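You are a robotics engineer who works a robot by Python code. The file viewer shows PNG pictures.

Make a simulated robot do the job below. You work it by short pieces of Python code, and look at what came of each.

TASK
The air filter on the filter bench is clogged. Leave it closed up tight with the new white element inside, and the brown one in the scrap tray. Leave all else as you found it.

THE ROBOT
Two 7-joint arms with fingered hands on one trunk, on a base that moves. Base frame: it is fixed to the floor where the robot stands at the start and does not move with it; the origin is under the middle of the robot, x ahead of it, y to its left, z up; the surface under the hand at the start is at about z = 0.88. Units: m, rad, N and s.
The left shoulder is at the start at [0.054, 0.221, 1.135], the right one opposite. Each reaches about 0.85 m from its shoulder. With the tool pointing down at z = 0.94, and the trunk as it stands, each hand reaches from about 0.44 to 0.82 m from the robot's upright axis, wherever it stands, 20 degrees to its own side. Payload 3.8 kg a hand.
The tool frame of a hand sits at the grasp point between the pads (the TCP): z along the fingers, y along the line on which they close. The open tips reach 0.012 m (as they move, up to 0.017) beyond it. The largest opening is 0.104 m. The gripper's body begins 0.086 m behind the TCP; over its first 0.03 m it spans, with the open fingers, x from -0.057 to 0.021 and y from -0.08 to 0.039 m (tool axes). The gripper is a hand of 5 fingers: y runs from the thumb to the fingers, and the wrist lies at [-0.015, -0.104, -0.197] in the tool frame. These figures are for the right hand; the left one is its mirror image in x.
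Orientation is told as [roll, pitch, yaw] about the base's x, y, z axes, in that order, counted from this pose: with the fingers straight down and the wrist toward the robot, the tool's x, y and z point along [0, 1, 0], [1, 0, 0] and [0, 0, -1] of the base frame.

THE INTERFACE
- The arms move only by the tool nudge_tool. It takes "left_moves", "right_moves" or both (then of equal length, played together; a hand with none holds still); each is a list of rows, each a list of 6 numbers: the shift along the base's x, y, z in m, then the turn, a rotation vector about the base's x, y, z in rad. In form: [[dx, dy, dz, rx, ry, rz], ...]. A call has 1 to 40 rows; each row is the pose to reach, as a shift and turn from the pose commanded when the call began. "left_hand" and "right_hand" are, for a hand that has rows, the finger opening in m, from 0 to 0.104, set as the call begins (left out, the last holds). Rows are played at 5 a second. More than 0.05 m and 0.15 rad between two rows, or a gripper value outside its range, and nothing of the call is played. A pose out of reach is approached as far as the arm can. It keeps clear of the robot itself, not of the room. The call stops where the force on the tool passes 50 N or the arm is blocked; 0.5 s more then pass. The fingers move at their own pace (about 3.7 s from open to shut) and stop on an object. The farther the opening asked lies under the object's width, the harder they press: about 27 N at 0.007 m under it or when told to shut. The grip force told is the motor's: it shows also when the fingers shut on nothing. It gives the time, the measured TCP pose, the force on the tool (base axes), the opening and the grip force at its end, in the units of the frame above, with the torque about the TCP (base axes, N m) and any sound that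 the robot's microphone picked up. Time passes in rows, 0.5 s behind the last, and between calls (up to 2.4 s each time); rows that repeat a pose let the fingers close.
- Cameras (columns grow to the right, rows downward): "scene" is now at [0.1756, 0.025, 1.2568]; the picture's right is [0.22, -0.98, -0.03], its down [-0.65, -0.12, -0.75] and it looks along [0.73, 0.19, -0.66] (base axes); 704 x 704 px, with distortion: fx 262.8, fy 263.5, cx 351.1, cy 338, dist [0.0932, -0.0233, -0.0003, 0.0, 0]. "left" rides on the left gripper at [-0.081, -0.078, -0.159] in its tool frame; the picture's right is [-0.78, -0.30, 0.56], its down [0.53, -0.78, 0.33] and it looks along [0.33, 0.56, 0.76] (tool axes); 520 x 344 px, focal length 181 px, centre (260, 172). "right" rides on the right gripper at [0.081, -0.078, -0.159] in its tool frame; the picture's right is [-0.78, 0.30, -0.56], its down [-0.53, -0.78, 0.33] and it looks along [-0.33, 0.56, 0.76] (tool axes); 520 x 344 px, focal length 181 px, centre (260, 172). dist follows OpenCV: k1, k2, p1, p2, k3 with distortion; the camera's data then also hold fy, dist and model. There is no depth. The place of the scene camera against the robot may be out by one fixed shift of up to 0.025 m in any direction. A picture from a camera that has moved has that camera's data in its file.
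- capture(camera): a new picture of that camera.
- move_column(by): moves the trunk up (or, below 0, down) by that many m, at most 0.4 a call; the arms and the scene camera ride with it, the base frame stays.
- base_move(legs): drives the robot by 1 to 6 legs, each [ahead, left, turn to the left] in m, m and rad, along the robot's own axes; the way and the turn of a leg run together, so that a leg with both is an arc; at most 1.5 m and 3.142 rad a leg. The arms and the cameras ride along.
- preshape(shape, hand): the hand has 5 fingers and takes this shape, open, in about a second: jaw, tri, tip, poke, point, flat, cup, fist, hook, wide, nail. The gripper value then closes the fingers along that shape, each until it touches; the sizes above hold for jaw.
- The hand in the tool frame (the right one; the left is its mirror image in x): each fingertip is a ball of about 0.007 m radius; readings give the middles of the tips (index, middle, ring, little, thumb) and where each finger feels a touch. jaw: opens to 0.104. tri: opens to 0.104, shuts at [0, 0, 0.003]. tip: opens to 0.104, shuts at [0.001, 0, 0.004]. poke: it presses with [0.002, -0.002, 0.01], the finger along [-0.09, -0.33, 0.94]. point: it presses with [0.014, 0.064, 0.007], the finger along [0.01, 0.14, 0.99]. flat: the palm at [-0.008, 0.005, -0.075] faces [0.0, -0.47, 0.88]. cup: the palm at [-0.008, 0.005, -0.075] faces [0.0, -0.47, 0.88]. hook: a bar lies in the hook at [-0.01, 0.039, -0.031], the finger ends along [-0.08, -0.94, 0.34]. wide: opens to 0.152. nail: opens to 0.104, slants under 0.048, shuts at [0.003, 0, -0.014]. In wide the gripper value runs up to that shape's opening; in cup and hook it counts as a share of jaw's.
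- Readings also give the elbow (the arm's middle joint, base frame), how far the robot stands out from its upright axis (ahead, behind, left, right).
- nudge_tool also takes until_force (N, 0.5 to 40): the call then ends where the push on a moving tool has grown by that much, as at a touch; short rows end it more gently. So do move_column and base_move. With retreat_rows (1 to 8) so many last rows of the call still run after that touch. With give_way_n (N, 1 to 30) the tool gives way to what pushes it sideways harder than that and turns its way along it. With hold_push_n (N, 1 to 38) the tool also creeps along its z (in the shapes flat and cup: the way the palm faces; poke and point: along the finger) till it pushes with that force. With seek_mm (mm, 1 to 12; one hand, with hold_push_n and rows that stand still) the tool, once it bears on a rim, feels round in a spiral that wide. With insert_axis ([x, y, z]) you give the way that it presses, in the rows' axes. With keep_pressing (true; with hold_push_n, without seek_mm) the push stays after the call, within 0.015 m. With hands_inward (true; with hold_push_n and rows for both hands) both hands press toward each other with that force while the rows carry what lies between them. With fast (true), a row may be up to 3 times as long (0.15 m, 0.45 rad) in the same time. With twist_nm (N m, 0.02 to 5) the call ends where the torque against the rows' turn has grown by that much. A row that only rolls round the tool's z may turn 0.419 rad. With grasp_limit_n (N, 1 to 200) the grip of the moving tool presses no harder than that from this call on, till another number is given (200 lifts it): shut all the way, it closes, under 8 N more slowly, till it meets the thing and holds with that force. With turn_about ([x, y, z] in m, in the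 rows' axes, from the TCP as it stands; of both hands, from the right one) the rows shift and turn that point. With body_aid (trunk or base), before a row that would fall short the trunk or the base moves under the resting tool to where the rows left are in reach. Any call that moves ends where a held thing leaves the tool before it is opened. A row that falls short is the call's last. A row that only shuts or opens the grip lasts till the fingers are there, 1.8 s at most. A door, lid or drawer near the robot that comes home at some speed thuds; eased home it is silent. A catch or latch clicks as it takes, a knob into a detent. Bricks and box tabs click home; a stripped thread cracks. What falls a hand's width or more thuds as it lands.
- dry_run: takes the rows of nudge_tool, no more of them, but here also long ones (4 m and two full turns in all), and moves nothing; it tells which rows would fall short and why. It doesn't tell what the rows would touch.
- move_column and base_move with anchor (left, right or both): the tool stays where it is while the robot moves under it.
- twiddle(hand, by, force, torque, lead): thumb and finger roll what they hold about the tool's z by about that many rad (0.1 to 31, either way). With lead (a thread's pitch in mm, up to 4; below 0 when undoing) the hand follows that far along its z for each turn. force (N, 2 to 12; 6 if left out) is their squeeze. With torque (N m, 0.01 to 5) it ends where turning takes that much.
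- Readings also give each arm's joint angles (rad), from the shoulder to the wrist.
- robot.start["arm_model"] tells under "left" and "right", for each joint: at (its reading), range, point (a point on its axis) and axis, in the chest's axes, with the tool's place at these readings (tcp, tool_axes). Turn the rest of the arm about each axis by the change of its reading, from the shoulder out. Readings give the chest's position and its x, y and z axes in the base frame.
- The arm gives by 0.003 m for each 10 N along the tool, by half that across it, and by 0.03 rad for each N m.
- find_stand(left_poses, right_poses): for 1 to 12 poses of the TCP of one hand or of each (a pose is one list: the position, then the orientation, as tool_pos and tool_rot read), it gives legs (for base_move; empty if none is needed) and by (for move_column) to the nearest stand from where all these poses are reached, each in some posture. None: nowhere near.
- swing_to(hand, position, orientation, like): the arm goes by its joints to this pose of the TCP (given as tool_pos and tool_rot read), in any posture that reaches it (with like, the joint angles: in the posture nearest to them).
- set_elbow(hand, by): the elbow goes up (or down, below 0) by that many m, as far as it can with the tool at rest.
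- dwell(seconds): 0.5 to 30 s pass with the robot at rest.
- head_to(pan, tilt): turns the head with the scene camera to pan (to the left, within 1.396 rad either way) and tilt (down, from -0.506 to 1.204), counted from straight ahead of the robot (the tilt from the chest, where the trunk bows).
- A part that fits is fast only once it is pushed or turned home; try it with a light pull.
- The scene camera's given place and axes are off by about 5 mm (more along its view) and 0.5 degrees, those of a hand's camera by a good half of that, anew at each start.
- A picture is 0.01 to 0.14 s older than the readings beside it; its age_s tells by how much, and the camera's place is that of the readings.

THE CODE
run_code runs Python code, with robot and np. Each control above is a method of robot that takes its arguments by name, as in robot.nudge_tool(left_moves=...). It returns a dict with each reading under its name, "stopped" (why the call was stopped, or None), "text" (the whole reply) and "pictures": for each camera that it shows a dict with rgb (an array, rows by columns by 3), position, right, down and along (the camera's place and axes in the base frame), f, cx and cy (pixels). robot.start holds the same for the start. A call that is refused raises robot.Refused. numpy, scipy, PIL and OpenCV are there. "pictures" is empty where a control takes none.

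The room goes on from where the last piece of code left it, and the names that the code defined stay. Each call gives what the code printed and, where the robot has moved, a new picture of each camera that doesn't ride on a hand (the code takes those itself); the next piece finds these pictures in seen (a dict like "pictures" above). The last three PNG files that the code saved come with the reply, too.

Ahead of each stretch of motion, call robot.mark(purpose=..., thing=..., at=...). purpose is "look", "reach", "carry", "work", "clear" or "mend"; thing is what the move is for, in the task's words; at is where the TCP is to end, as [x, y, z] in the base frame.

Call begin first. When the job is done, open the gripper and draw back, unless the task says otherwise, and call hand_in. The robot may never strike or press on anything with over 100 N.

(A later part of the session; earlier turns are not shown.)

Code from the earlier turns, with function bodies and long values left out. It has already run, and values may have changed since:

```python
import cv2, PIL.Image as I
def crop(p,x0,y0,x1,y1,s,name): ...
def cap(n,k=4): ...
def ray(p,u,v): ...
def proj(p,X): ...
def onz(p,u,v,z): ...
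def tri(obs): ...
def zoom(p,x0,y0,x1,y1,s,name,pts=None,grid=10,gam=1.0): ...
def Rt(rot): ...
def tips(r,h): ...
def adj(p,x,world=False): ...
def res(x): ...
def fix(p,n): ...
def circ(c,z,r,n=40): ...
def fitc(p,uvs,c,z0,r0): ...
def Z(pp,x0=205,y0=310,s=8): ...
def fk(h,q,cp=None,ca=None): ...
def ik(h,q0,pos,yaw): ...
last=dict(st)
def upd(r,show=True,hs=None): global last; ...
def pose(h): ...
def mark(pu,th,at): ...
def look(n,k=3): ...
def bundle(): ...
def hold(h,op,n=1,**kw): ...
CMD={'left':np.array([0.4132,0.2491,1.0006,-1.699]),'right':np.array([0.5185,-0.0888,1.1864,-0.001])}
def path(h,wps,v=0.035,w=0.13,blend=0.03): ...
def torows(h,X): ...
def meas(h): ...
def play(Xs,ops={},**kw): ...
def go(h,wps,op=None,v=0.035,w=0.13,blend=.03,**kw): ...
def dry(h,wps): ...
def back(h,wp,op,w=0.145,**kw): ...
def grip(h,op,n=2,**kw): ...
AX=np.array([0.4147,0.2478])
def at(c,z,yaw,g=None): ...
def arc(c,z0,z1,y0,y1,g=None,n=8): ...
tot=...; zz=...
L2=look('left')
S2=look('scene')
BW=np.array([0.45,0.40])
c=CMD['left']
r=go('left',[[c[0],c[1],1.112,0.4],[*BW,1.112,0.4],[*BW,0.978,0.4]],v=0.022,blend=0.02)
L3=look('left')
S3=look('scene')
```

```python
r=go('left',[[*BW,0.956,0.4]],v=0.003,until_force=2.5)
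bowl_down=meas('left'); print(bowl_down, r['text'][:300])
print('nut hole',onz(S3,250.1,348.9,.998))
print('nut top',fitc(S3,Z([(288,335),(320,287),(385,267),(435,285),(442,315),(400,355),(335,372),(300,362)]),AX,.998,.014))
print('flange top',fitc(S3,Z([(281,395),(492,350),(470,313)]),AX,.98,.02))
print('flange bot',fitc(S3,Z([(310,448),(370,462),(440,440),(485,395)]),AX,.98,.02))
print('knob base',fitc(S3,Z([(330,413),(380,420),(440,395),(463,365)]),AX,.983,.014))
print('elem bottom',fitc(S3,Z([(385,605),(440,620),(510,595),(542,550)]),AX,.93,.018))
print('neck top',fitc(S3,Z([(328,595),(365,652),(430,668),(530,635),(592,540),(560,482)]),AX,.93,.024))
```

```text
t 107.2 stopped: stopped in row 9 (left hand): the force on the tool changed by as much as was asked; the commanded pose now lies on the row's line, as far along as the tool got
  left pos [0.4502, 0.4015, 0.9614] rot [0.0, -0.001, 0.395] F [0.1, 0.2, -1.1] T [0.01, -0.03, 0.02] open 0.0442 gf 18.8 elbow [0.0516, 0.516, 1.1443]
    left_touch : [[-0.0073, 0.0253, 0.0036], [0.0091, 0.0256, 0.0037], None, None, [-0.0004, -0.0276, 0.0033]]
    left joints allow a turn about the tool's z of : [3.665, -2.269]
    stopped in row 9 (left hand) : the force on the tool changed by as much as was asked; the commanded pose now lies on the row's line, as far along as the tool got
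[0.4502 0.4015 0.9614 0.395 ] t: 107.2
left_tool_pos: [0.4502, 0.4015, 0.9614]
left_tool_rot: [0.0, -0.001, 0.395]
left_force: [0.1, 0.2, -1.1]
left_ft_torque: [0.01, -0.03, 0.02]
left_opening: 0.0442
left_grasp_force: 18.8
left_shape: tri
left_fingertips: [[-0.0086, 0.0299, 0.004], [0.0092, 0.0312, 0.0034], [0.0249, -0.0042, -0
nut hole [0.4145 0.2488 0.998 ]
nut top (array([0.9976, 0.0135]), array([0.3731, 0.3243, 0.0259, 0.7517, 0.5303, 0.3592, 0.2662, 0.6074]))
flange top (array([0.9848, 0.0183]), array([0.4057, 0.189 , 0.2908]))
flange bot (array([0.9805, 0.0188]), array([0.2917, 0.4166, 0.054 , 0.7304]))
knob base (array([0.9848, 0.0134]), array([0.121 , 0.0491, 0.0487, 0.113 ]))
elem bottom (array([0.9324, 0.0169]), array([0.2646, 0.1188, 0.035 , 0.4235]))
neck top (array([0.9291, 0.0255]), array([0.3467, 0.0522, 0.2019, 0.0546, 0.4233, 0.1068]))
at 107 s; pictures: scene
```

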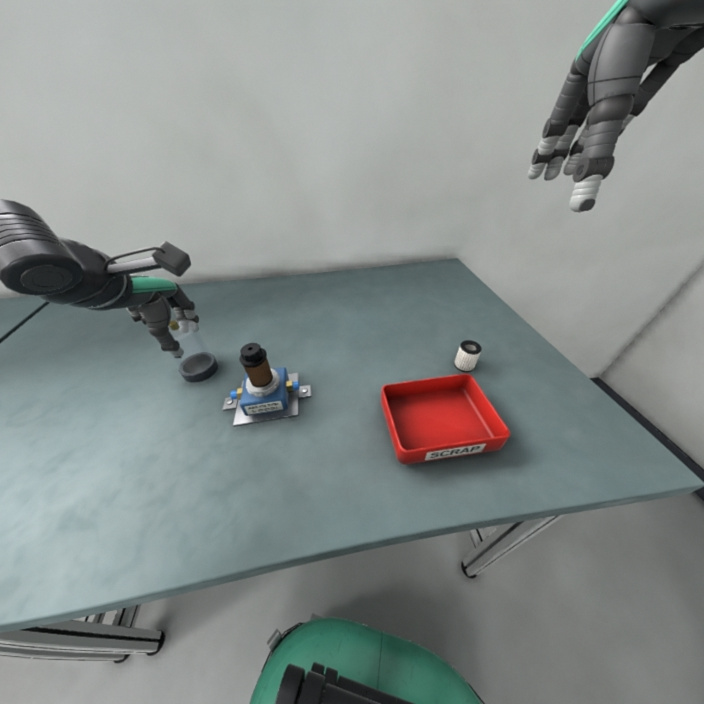

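```python
CMD['left']=np.array([*BW,0.9612,0.4])
Lb=look('left')
mark('clear','air filter bowl',[*BW,1.04])
r=grip('left',0.07,1)
Lb2=look('left')
mark('reach','retainer nut',[*AX,0.997])
r=go('left',[[*BW,1.045,0.4],[*AX,1.045,-0.9],[*AX,1.025,-0.9]],v=0.03,blend=0.025)
upd(robot.preshape(shape='tip',hand='left'),hs=['left']); print(last['left_fingertips'])
L4=look('left');S4=look('scene')
mod=np.vstack([circ(AX,.9985,.0135,20),circ(AX,.985,.019,30),circ(AX,.931,.0255),[[*AX,.9985]]])
zoom(L4,200,140,350,280,6,'a.png',mod); zoom(S4,150,270,320,430,6,'b.png',mod)
```

```text
t 108.7 stopped: None
  left pos [0.4511, 0.3985, 0.9622] rot [0.0, -0.002, 0.395] F [-0.8, -0.5, 0.3] T [-0.01, 0.0, -0.01] open 0.0715 gf 0.1 elbow [0.0509, 0.5136, 1.1454]
    left_mean force : [0.06, -0.09, 0.02]
    right_mean force : [-0.21, -0.15, 0.13]
    left joints allow a turn about the tool's z of : [3.665, -2.269]
t 112.5 stopped: None
  left pos [0.4157, 0.2476, 1.0253] rot [0.001, 0.002, -0.9] F [0.0, 0.8, 0.4] T [0.01, 0.02, 0.03] open 0.0715 gf 0.0 elbow [0.0952, 0.5127, 1.1487]
    left joints allow a turn about the tool's z of : [2.967, -3.142]
t 113.4 stopped: None
  left pos [0.4158, 0.2476, 1.0256] rot [0.001, 0.002, -0.9] F [0.0, 0.2, 0.4] T [-0.02, 0.0, 0.01] open 0.097 gf 0.1 elbow [0.0952, 0.5127, 1.1487]
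[[0.0004, 0.0581, 0.002], [0.0093, -0.0022, -0.0467], [0.0241, -0.0068, -0.0567], [0.0361, -0.0081, -0.0618], [0.0, -0.0577, 0.0014]]
at 114 s; pictures: scene, a.png, b.png
```

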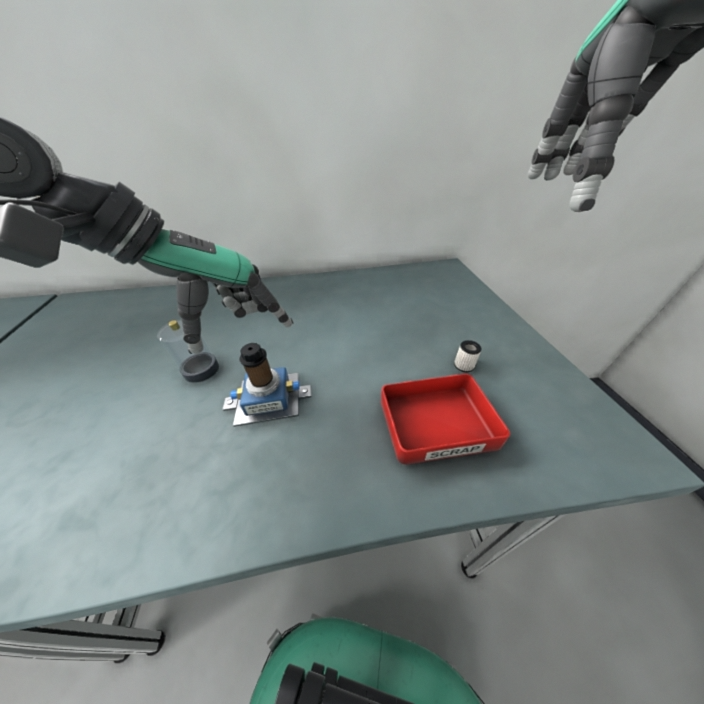

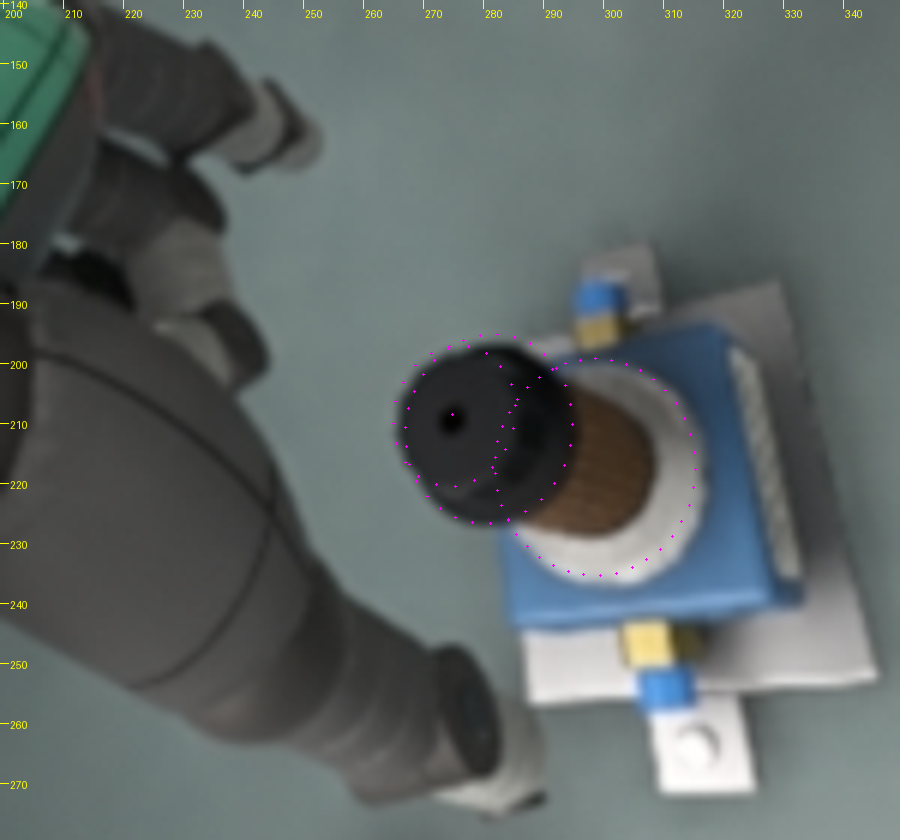

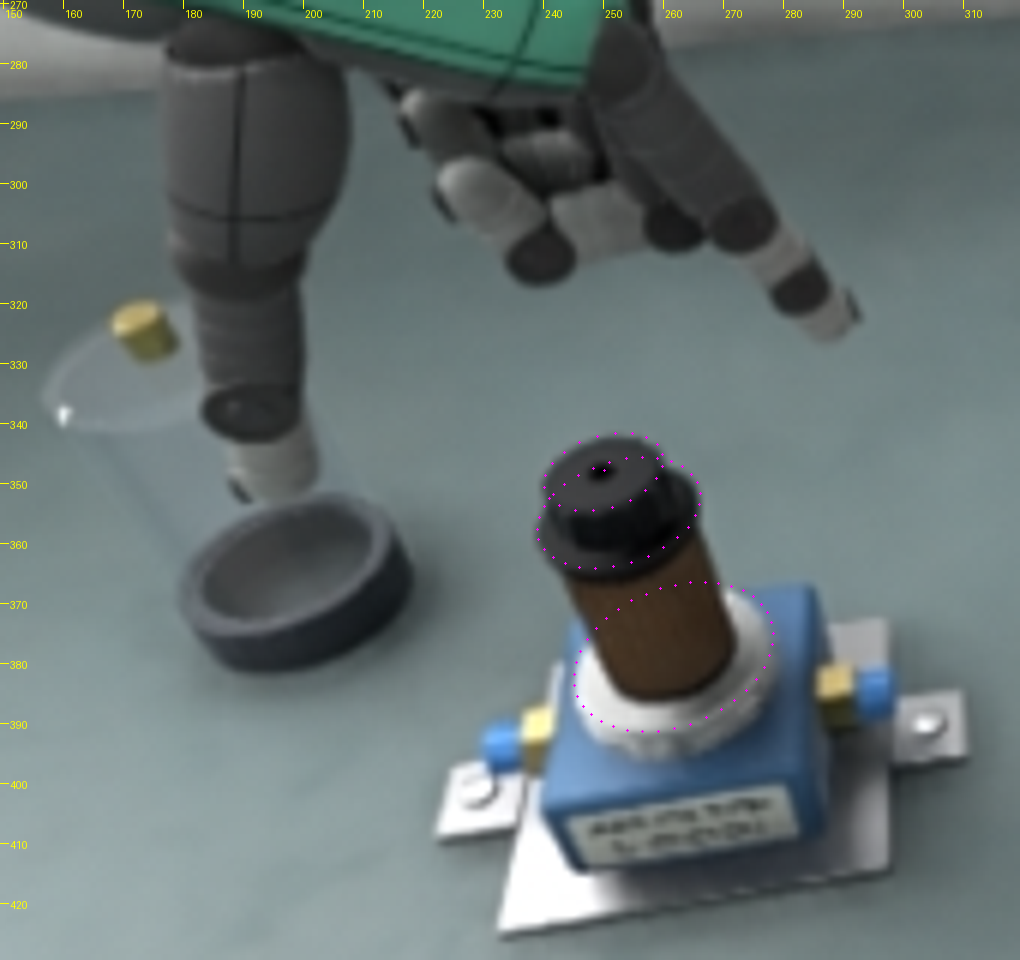

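```python
print(tri([(L4,274.8,209.5),(S4,249.4,348)]))
AX=np.array([0.4146,0.2484])
r=go('left',[[AX[0]-.0005,AX[1],0.9965,-0.9]],op=0.036,v=0.0035)
print(r['left_fingertips'])
L5=look('left');S5=look('scene')
mod=np.vstack([circ(AX,.9985,.0135,20),circ(AX,.985,.019,30),[[*AX,.9985]],tips(r,'left')[[0,4]]])
zoom(L5,200,140,350,280,6,'a.png',mod,gam=.7); zoom(S5,190,290,310,410,8,'b.png',mod,gam=.7)
```

```text
(array([0.4144, 0.2489, 0.9987]), [0.0001, 0.0001])
t 119.1 stopped: None
  left pos [0.4152, 0.2484, 0.9969] rot [0.001, 0.002, -0.9] F [0.0, 0.1, 0.4] T [0.01, -0.02, 0.04] open 0.0333 gf 0.1 elbow [0.085, 0.5118, 1.1431]
    left joints allow a turn about the tool's z of : [2.967, -3.142]
[[-0.0002, 0.0237, 0.004], [0.0085, -0.0038, -0.047], [0.0249, -0.0073, -0.0554], [0.0361, -0.0081, -0.0618], [-0.0005, -0.0254, 0.003]]
at 119 s; pictures: scene, a.png, b.png
```

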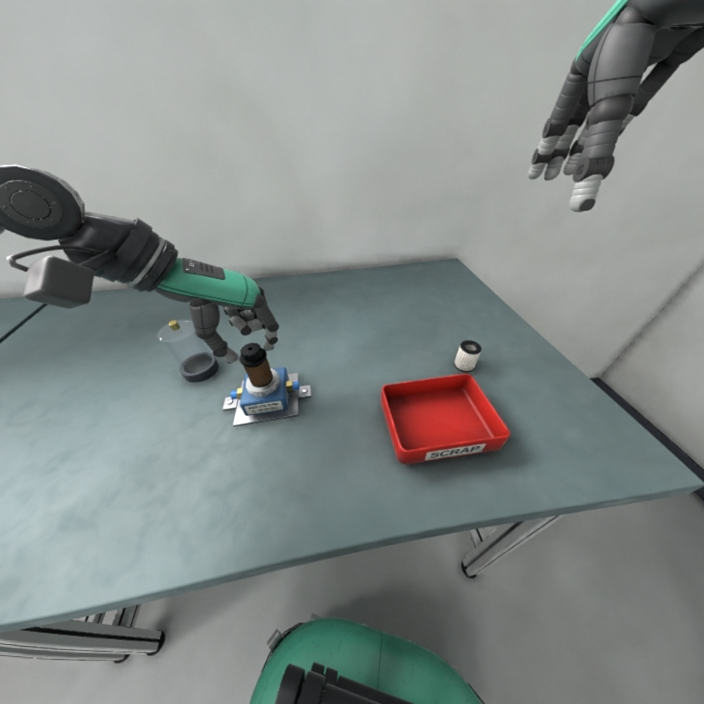

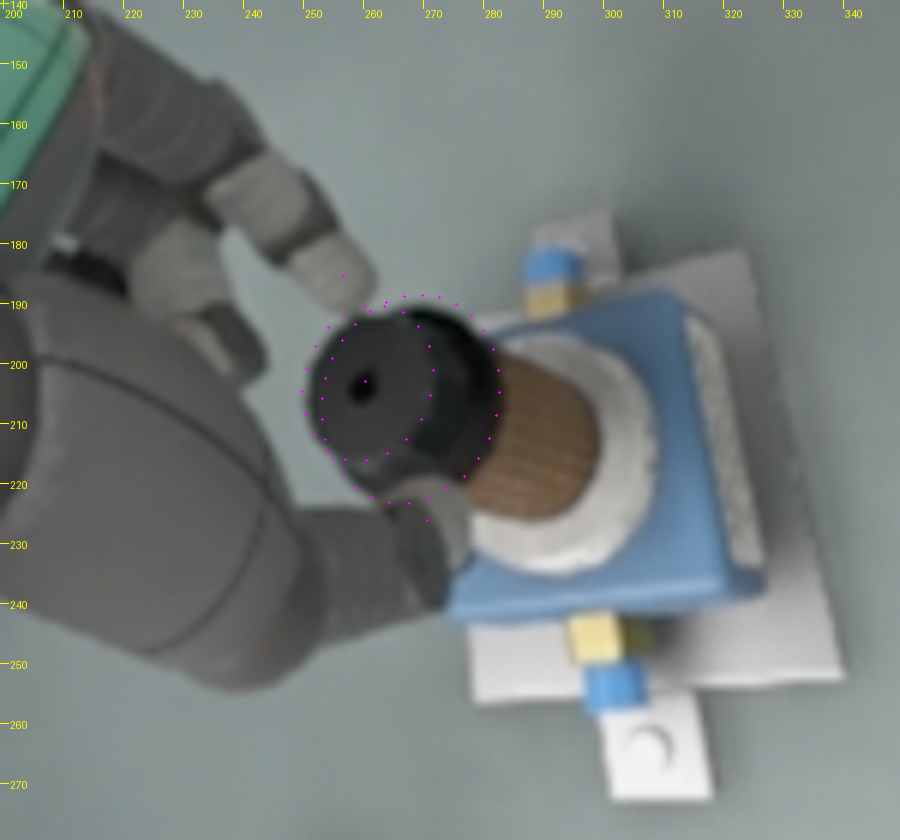

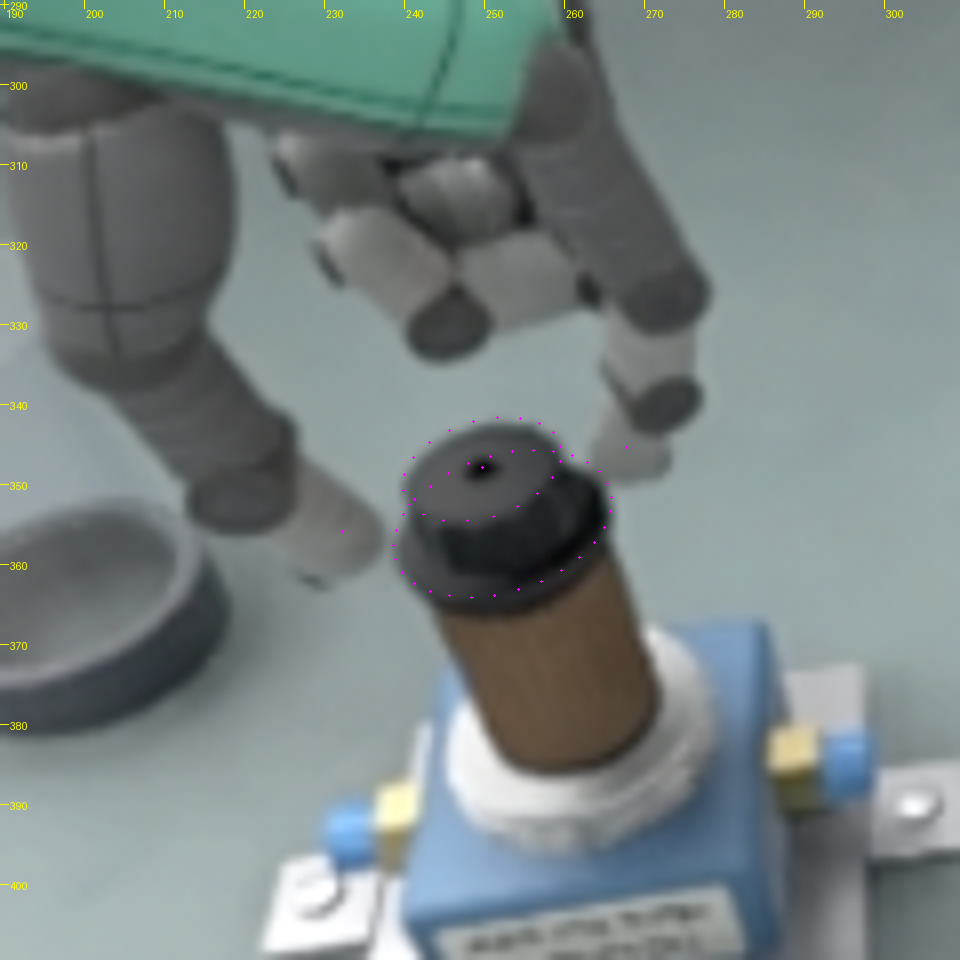

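```python
mark('work','retainer nut',[*AX,1.002])
r=upd(robot.twiddle(hand='left',by=-12.5,force=8,lead=-1.0),hs=['left']); print(r['text'])
L6=look('left');S6=look('scene')
zoom(L6,200,140,350,280,6,'a.png',mod,gam=.7); zoom(S6,190,290,310,410,8,'b.png',mod,gam=.7)
```

```text
t 177.5 stopped: None
  left pos [0.4151, 0.2488, 0.9977] rot [-0.012, 0.0, -0.958] F [0.3, 0.2, 0.0] T [0.01, -0.03, -0.01] open 0.0292 gf 0.0 elbow [0.0909, 0.5135, 1.1472]
    left_mean force : [-0.52, -0.42, -0.38]
    right_mean force : [-0.11, -0.1, -0.26]
    fingers rolled : -12.497
    strokes : 6
t: 177.5
left_tool_pos: [0.4151, 0.2488, 0.9977]
left_tool_rot: [-0.012, 0.0, -0.958]
left_force: [0.3, 0.2, 0.0]
left_mean force: [-0.52, -0.42, -0.38]
left_ft_torque: [0.01, -0.03, -0.01]
left_opening: 0.0292
left_grasp_force: 0.0
left_shape: tip
left_fingertips: [[0.0006, 0.0228, 0.0043], [0.0086, -0.0038, -0.0478], [0.0252, -0.0076, -0.0562], [0.0372, -0.0067, -0.0651], [-0.0001, -0.0227, 0.0026]]
left_joint angles: [2.211, 1.538, -1.888, 2.166, 1.909, -1.1, -0.361]
left_elbow: [0.0909, 0.5135, 1.1472]
right_tool_pos: [0.5177, -0.0887, 1.186]
right_tool_rot: [0.001, -0.001, -0.001]
right_force: [0.3, 0.1, 0.6]
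right_mean force: [-0.11, -0.1, -0.26]
right_ft_torque: [0.03, -0.03, 0.01]
right_opening: 0.1038
right_grasp_force: 0.0
right_shape: jaw
right_fingertips: [[0.0051, 0.0573, 0.0027], [-0.0101, 0.0595, 0.0038], [-0.0278, 0.0595, 0.0001], [-0.0431, 0.0574, -0.019], [0.0002, -0.0582, 0.0023]]
right_joint angles: [1.908, 0.564, -1.063, 1.714, -1.93, 1.855, -2.145]
right_elbow: [0.3051, -0.3549, 1.2017]
trunk travel left (down, up): [-0.218, 0.239]
robot x, y, heading: [-0.0, -0.0001, -0.0]
stands out: [0.594, 0.322, 0.579, 0.432]
chest position: [0.0136, 0.0, 1.1436]
chest axes: [[0.9887, 0.0, -0.15], [0.0, 1.0, -0.0001], [0.15, 0.0001, 0.9887]]
head pan, tilt: [0.222, 0.571]
fingers rolled: -12.497
strokes: 6
at 178 s; pictures: scene, a.png, b.png
```

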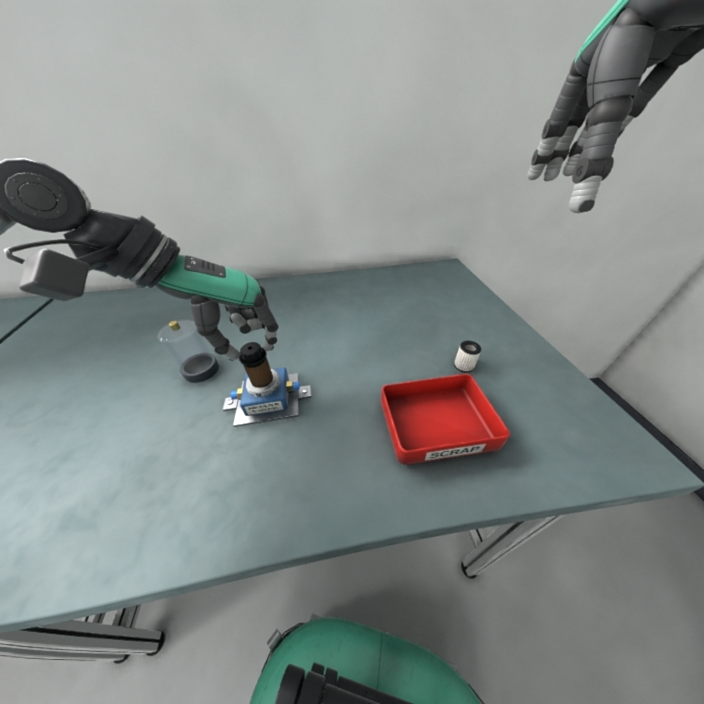

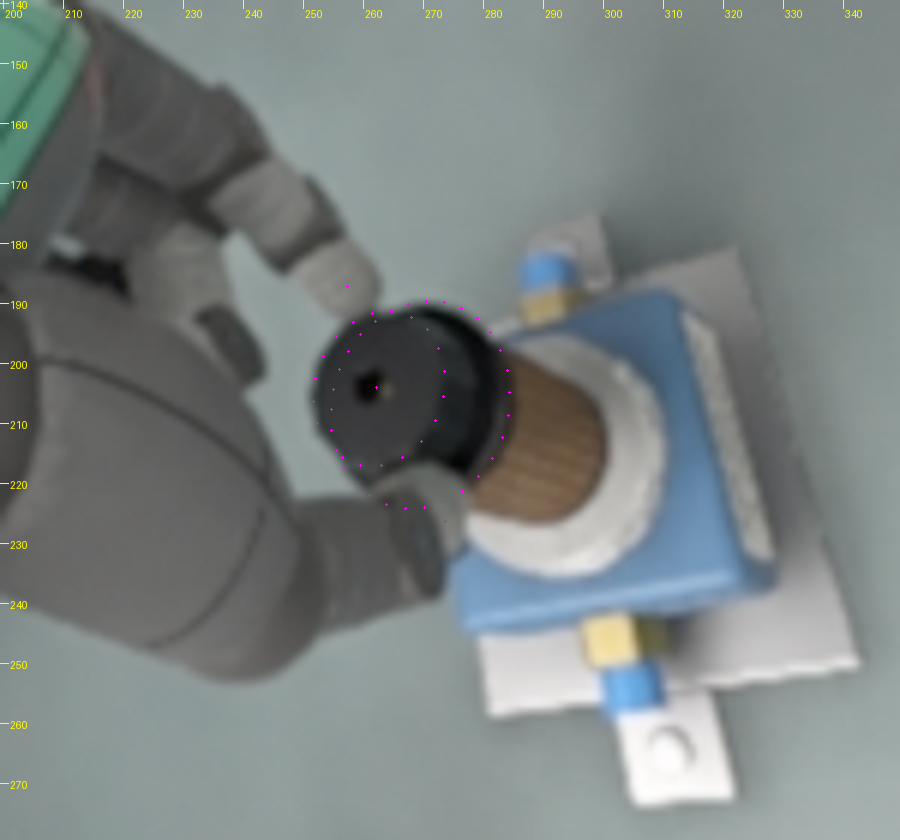

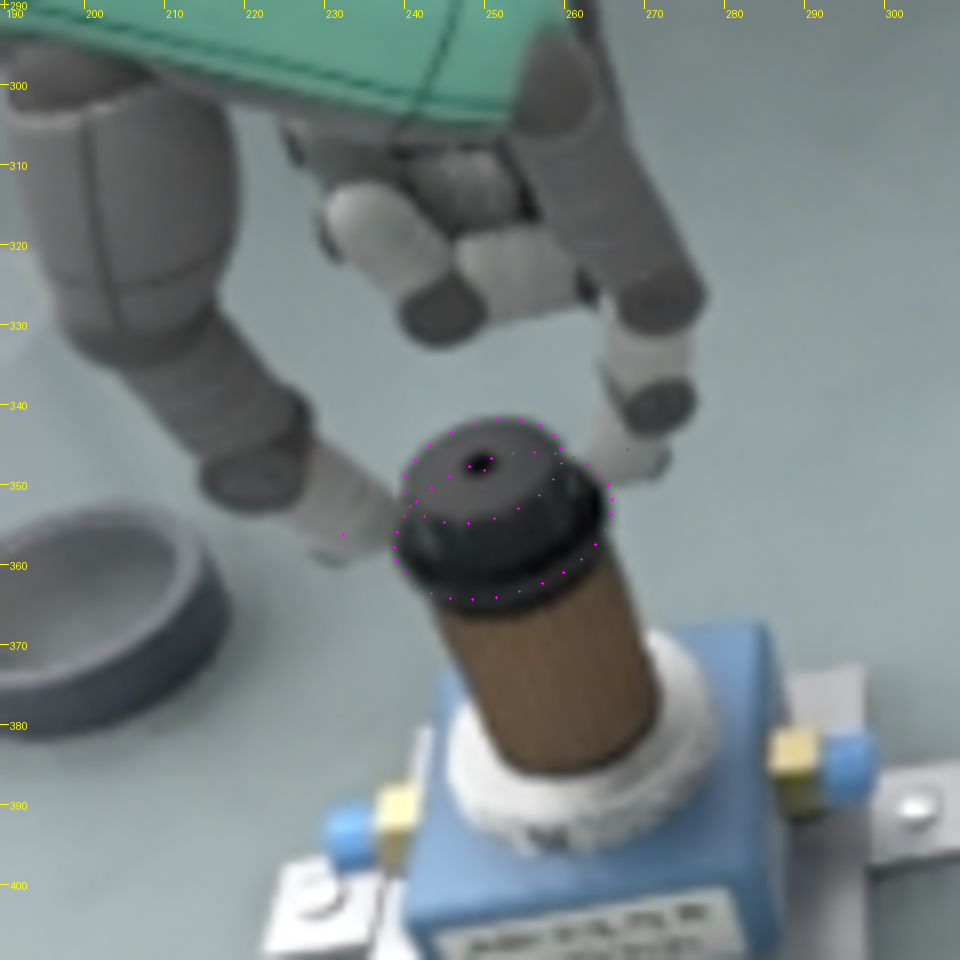

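```python
S6=look('scene',8);L6=look('left',8)
def side(ps,box,s,name,gam=.5):
    x0,y0,x1,y1=box
    a=np.hstack([cv2.resize((255*(p['rgb'][y0:y1,x0:x1]/255.)**gam).astype(np.uint8),None,fx=s,fy=s,interpolation=cv2.INTER_CUBIC) for p in ps]); I.fromarray(a).save(name)
side([S5,S6],(232,335,274,377),14,'a.png'); side([L5,L6],(245,183,292,230),13,'b.png')
print(S5['position'],S6['position'])
```

```text
[0.1778 0.0377 1.2591] [0.1776 0.0377 1.2596]
at 178 s; pictures: a.png, b.png
```

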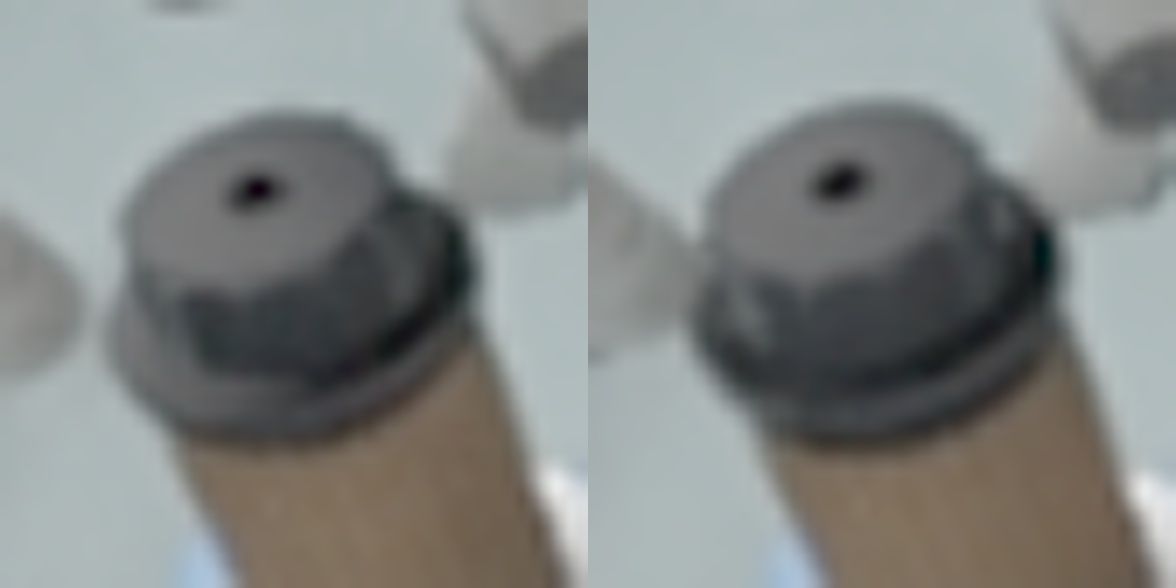

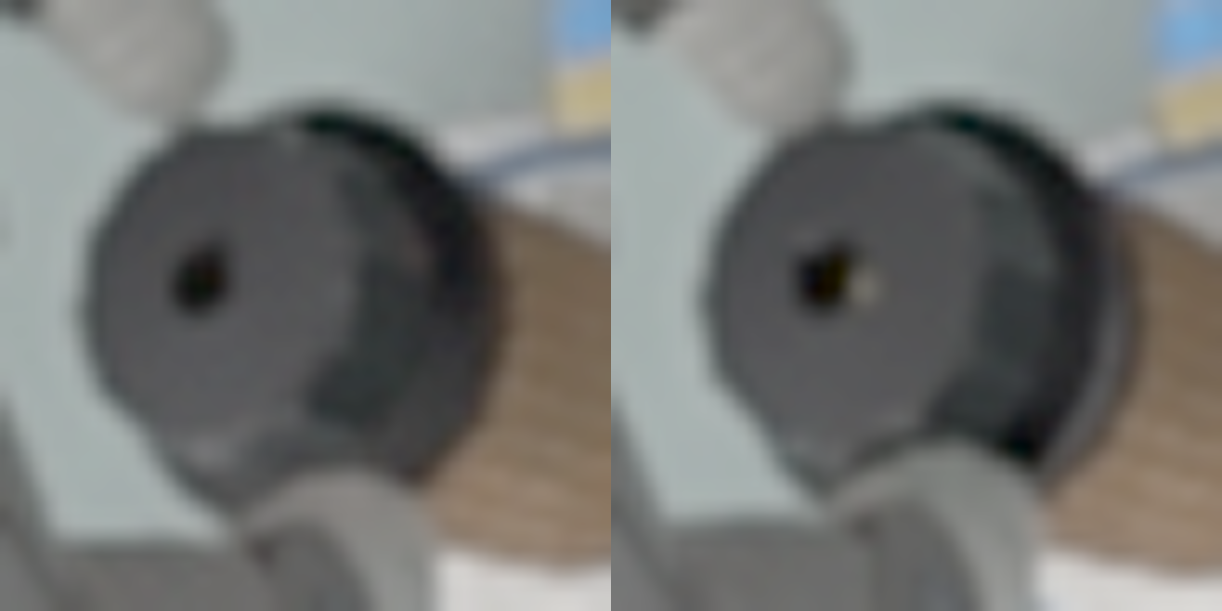

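```python
r=upd(robot.twiddle(hand='left',by=-25,force=8,lead=-1.0),hs=['left']); print(r['left_fingertips'])
L7=look('left');S7=look('scene')
zoom(L7,200,140,350,280,6,'a.png',mod,gam=.6); zoom(S7,190,290,310,410,8,'b.png',mod,gam=.6)
```

```text
t 235.9 stopped: it has come off its thread and is still held
  left pos [0.4139, 0.2482, 1.0056] rot [-0.007, -0.005, 1.663] F [-0.7, 0.6, 0.5] T [-0.02, 0.01, 0.03] open 0.0192 gf 8.2 elbow [0.2339, 0.4149, 1.2571]
    left_touch : [[-0.0003, 0.0136, 0.0038], None, None, None, [-0.0006, -0.0135, 0.0025]]
    fingers rolled : -15.184
    strokes : 6
[[-0.0001, 0.018, 0.0046], [0.0085, -0.0036, -0.0584], [0.026, -0.0047, -0.0665], [0.0364, -0.0052, -0.0703], [-0.0006, -0.018, 0.0029]]
at 236 s; pictures: scene, a.png, b.png
```

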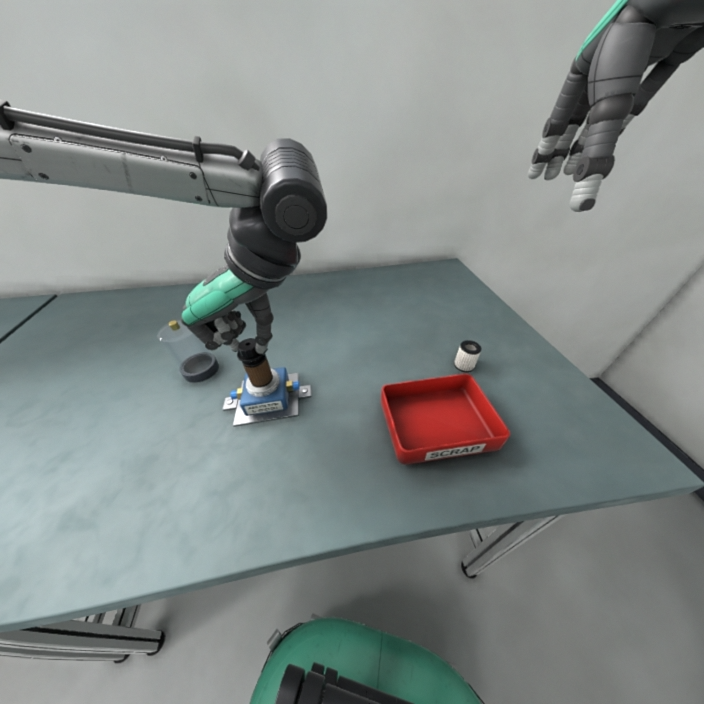

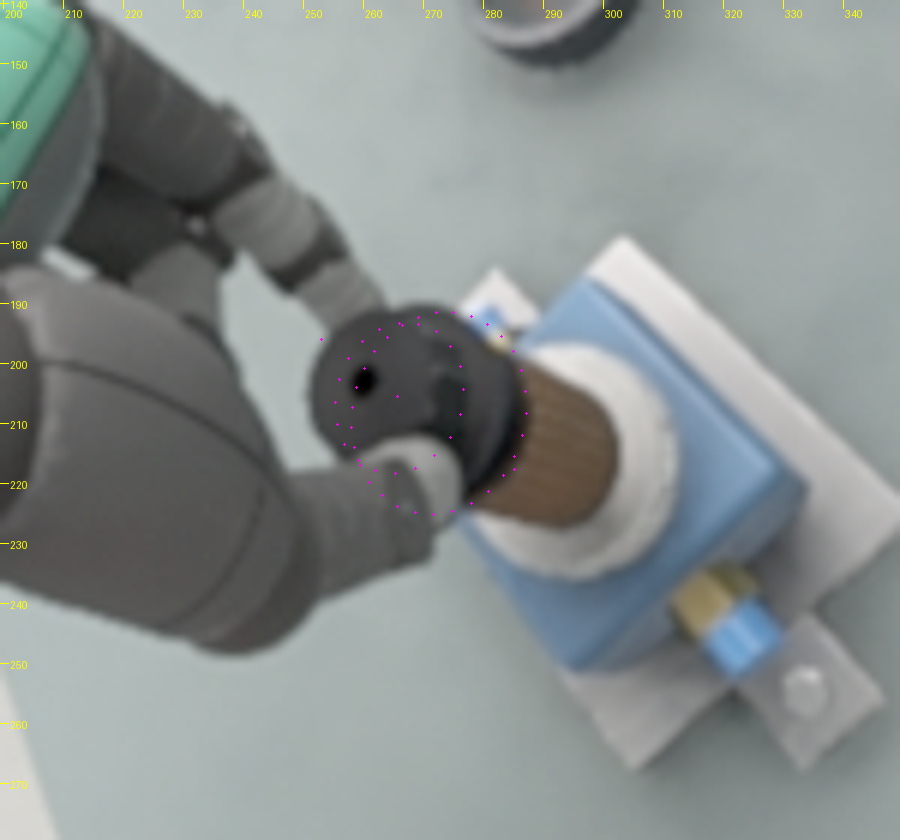

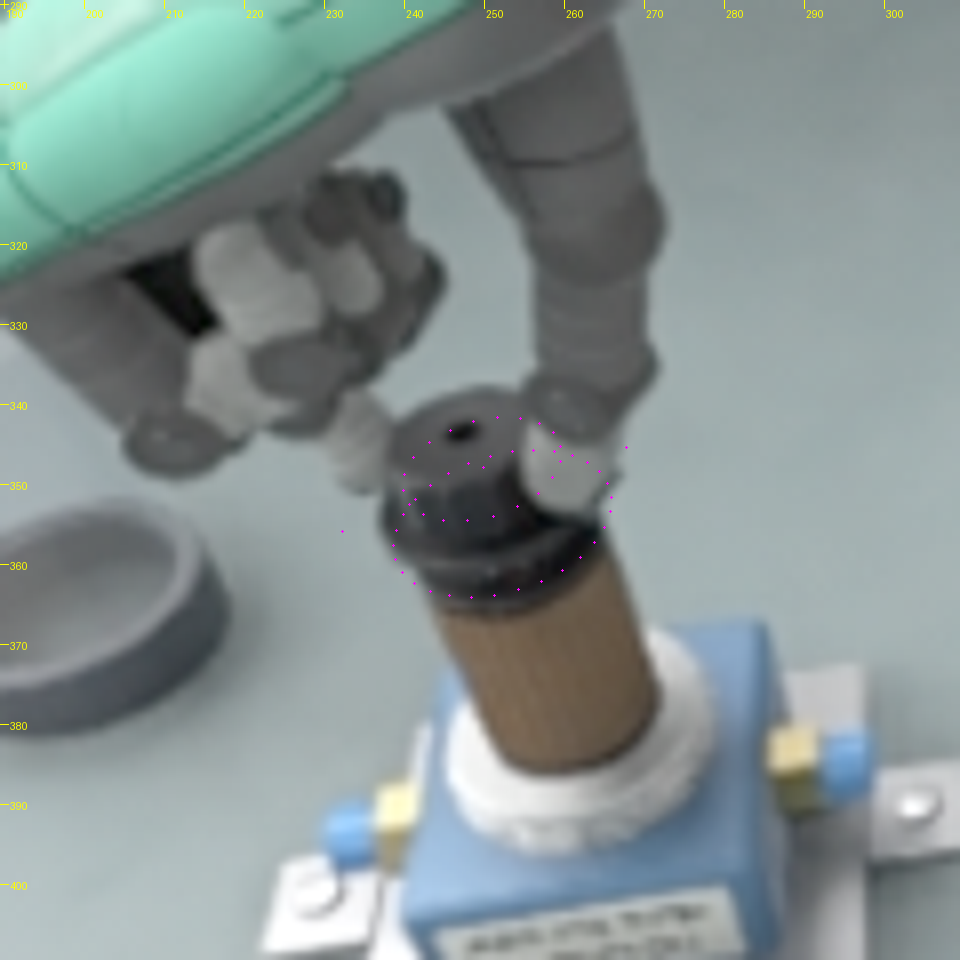

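```python
CMD['left']=meas('left'); nut_free=meas('left'); nut_rot=last['left_tool_rot']; CMD['right']=np.array([0.5183,-0.0888,1.1863,-0.001])
c=CMD['left']; PARK=[0.50,0.49,1.07,0.4]
XL=path('left',[[c[0],c[1],1.045,c[3]],[0.44,0.33,1.075,1.1],PARK],v=0.025,blend=0.02)
XR=path('right',[[*AX,1.07,0.45],[*AX,1.03,0.45]],v=0.035)
XR=np.vstack([[CMD['right']]*(len(XL)-6),XR]); print(len(XL),len(XR))
XLp=np.vstack([XL]+[XL[-1:]]*(len(XR)-len(XL)))
t=robot.dry_run(left_moves=torows('left',XLp),right_moves=torows('right',XR))['text']; print(t)
if t.startswith('every'):
    mark('reach','brown element',[*AX,0.97])
    upd(robot.preshape(shape='tri',hand='right'),hs=['right'])
    r=play({'left':XL,'right':XR},{'right':0.06})
    R8=look('right');S8=look('scene');L8=look('left')
    mod=np.vstack([circ(AX,.981,.0175,30),circ(AX,.981,.009,16),circ(AX,.931,.0255)])
    zoom(R8,170,140,320,280,6,'a.png',mod,gam=.6); zoom(S8,190,290,310,410,8,'b.png',mod,gam=.6); side([L7,L8],(235,170,300,235),9,'c.png')
```

```text
15 23
every row is in reach
left fingertips at the last pose, as now bent (base frame): [[0.517, 0.497, 1.066], [0.494, 0.496, 1.128], [0.485, 0.511, 1.136], [0.481, 0.522, 1.139], [0.483, 0.483, 1.067]]
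right fingertips at the last pose, as now bent (base frame): [[0.463, 0.279, 1.028], [0.472, 0.265, 1.027], [0.479, 0.249, 1.031], [0.484, 0.235, 1.05], [0.361, 0.223, 1.029]]
t 236.8 stopped: None
  right pos [0.5174, -0.0887, 1.1862] rot [0.001, -0.001, -0.001] F [0.7, -0.4, 0.4] T [0.03, -0.01, 0.05] open 0.1023 gf 0.0 elbow [0.3057, -0.3536, 1.2005]
    left_touch : [[0.0006, 0.0137, 0.0042], None, None, None, [-0.0005, -0.0128, 0.0039]]
t 241.9 stopped: None
  left pos [0.4999, 0.4901, 1.069] rot [-0.006, -0.001, 0.401] F [-0.6, 0.0, -0.2] T [0.0, 0.01, -0.01] open 0.0179 gf 27.6 elbow [0.092, 0.5111, 1.1587]
  right pos [0.4145, 0.2497, 1.0305] rot [-0.003, 0.005, 0.455] F [0.7, 0.5, -0.2] T [-0.01, -0.03, 0.01] open 0.0597 gf 0.1 elbow [0.3205, -0.1391, 1.2235]
    left_touch : [[-0.0001, 0.014, 0.0042], None, None, None, [-0.0014, -0.0125, 0.0027]]
    left joints allow a turn about the tool's z of : [2.094, -2.094]
    right joints allow a turn about the tool's z of : [0.524, -0.873]
at 242 s; pictures: scene, a.png, b.png, c.png
```

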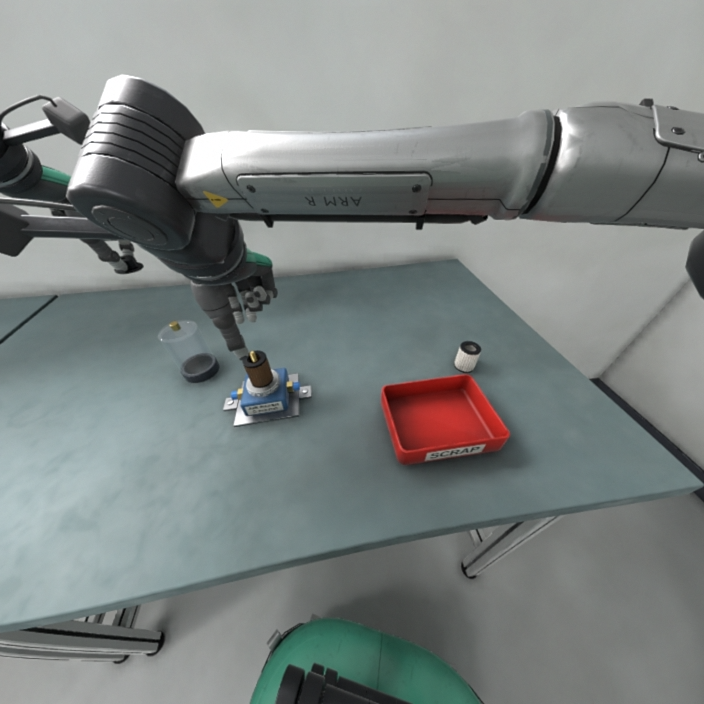

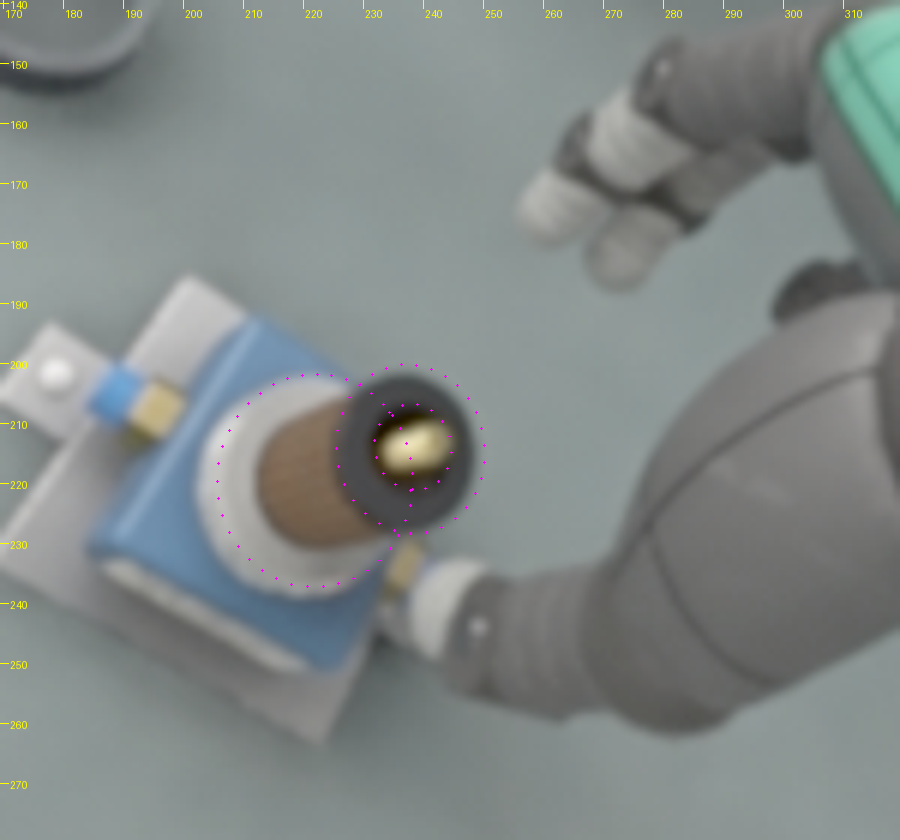

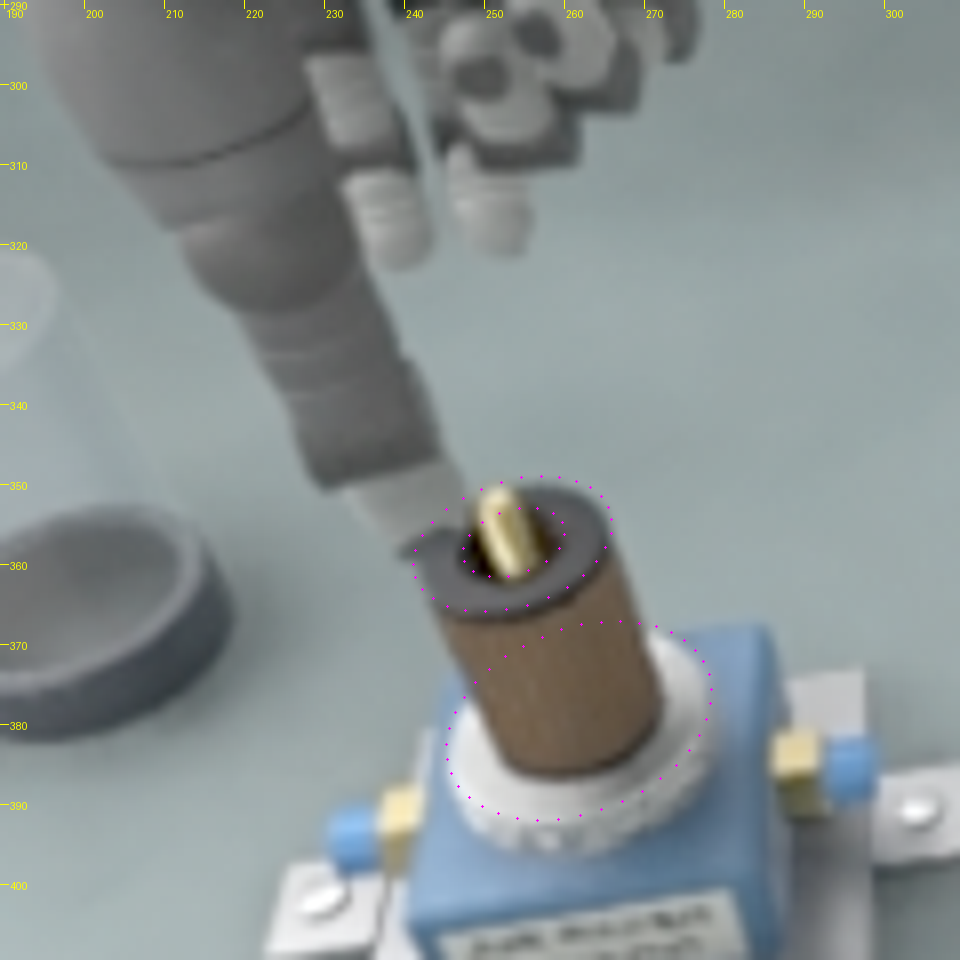

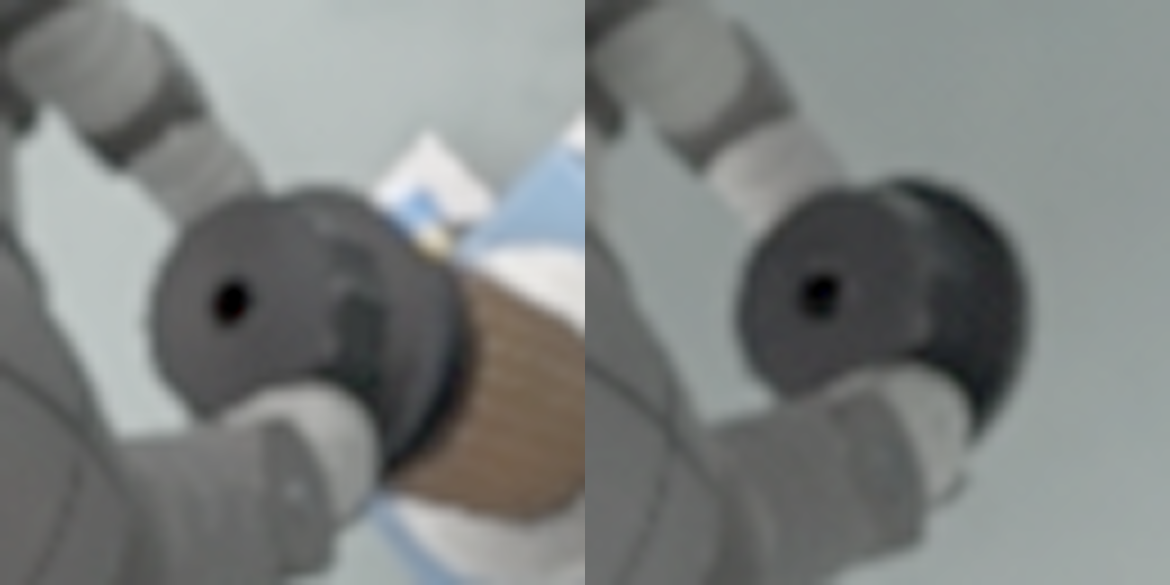

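```python
r=go('right',[[AX[0],AX[1]-.0005,0.968,0.45]],op=0.046,v=0.016)
R9=look('right')
r=grip('right',0.02,2,grasp_limit_n=10); print(r['right_fingertips'])
R10=look('right');S10=look('scene')
mod=np.vstack([circ(AX,.9795,.0175,30),circ(AX,.9795,.009,16),circ(AX,.93,.0255)])
zoom(R10,190,140,340,280,6,'a.png',mod,gam=.6); zoom(S10,190,290,310,410,8,'b.png',mod,gam=.6)
```

```text
t 243.4 stopped: None
  right pos [0.4151, 0.249, 0.9675] rot [-0.003, 0.005, 0.455] F [0.8, 0.0, -0.6] T [0.0, 0.01, 0.0] open 0.046 gf 0.1 elbow [0.3312, -0.1393, 1.1852]
    left_touch : [[-0.0004, 0.0135, 0.0041], None, None, None, [-0.0015, -0.0128, 0.0028]]
    right joints allow a turn about the tool's z of : [0.524, -0.873]
t 244.7 stopped: None
  right pos [0.4147, 0.2489, 0.9676] rot [-0.003, 0.005, 0.455] F [0.4, 0.0, -0.7] T [-0.03, -0.02, 0.0] open 0.0298 gf 10.0 elbow [0.3302, -0.1398, 1.1825]
    left_mean force : [-0.15, 0.28, -0.09]
    left_touch : [[-0.0003, 0.0134, 0.0036], None, None, None, [-0.001, -0.0116, 0.0034]]
    right_mean force : [0.04, -0.21, -0.05]
    right_touch : [[0.0061, 0.0165, 0.0038], [-0.0076, 0.0143, 0.0031], None, None, [0.0012, -0.0158, 0.0015]]
    right joints allow a turn about the tool's z of : [0.524, -0.873]
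[[0.0078, 0.0214, 0.0044], [-0.0086, 0.0202, 0.0034], [-0.0245, -0.0075, -0.0621], [-0.0367, -0.0085, -0.0664], [0.0001, -0.02, 0.0015]]
at 245 s; pictures: scene, a.png, b.png
```

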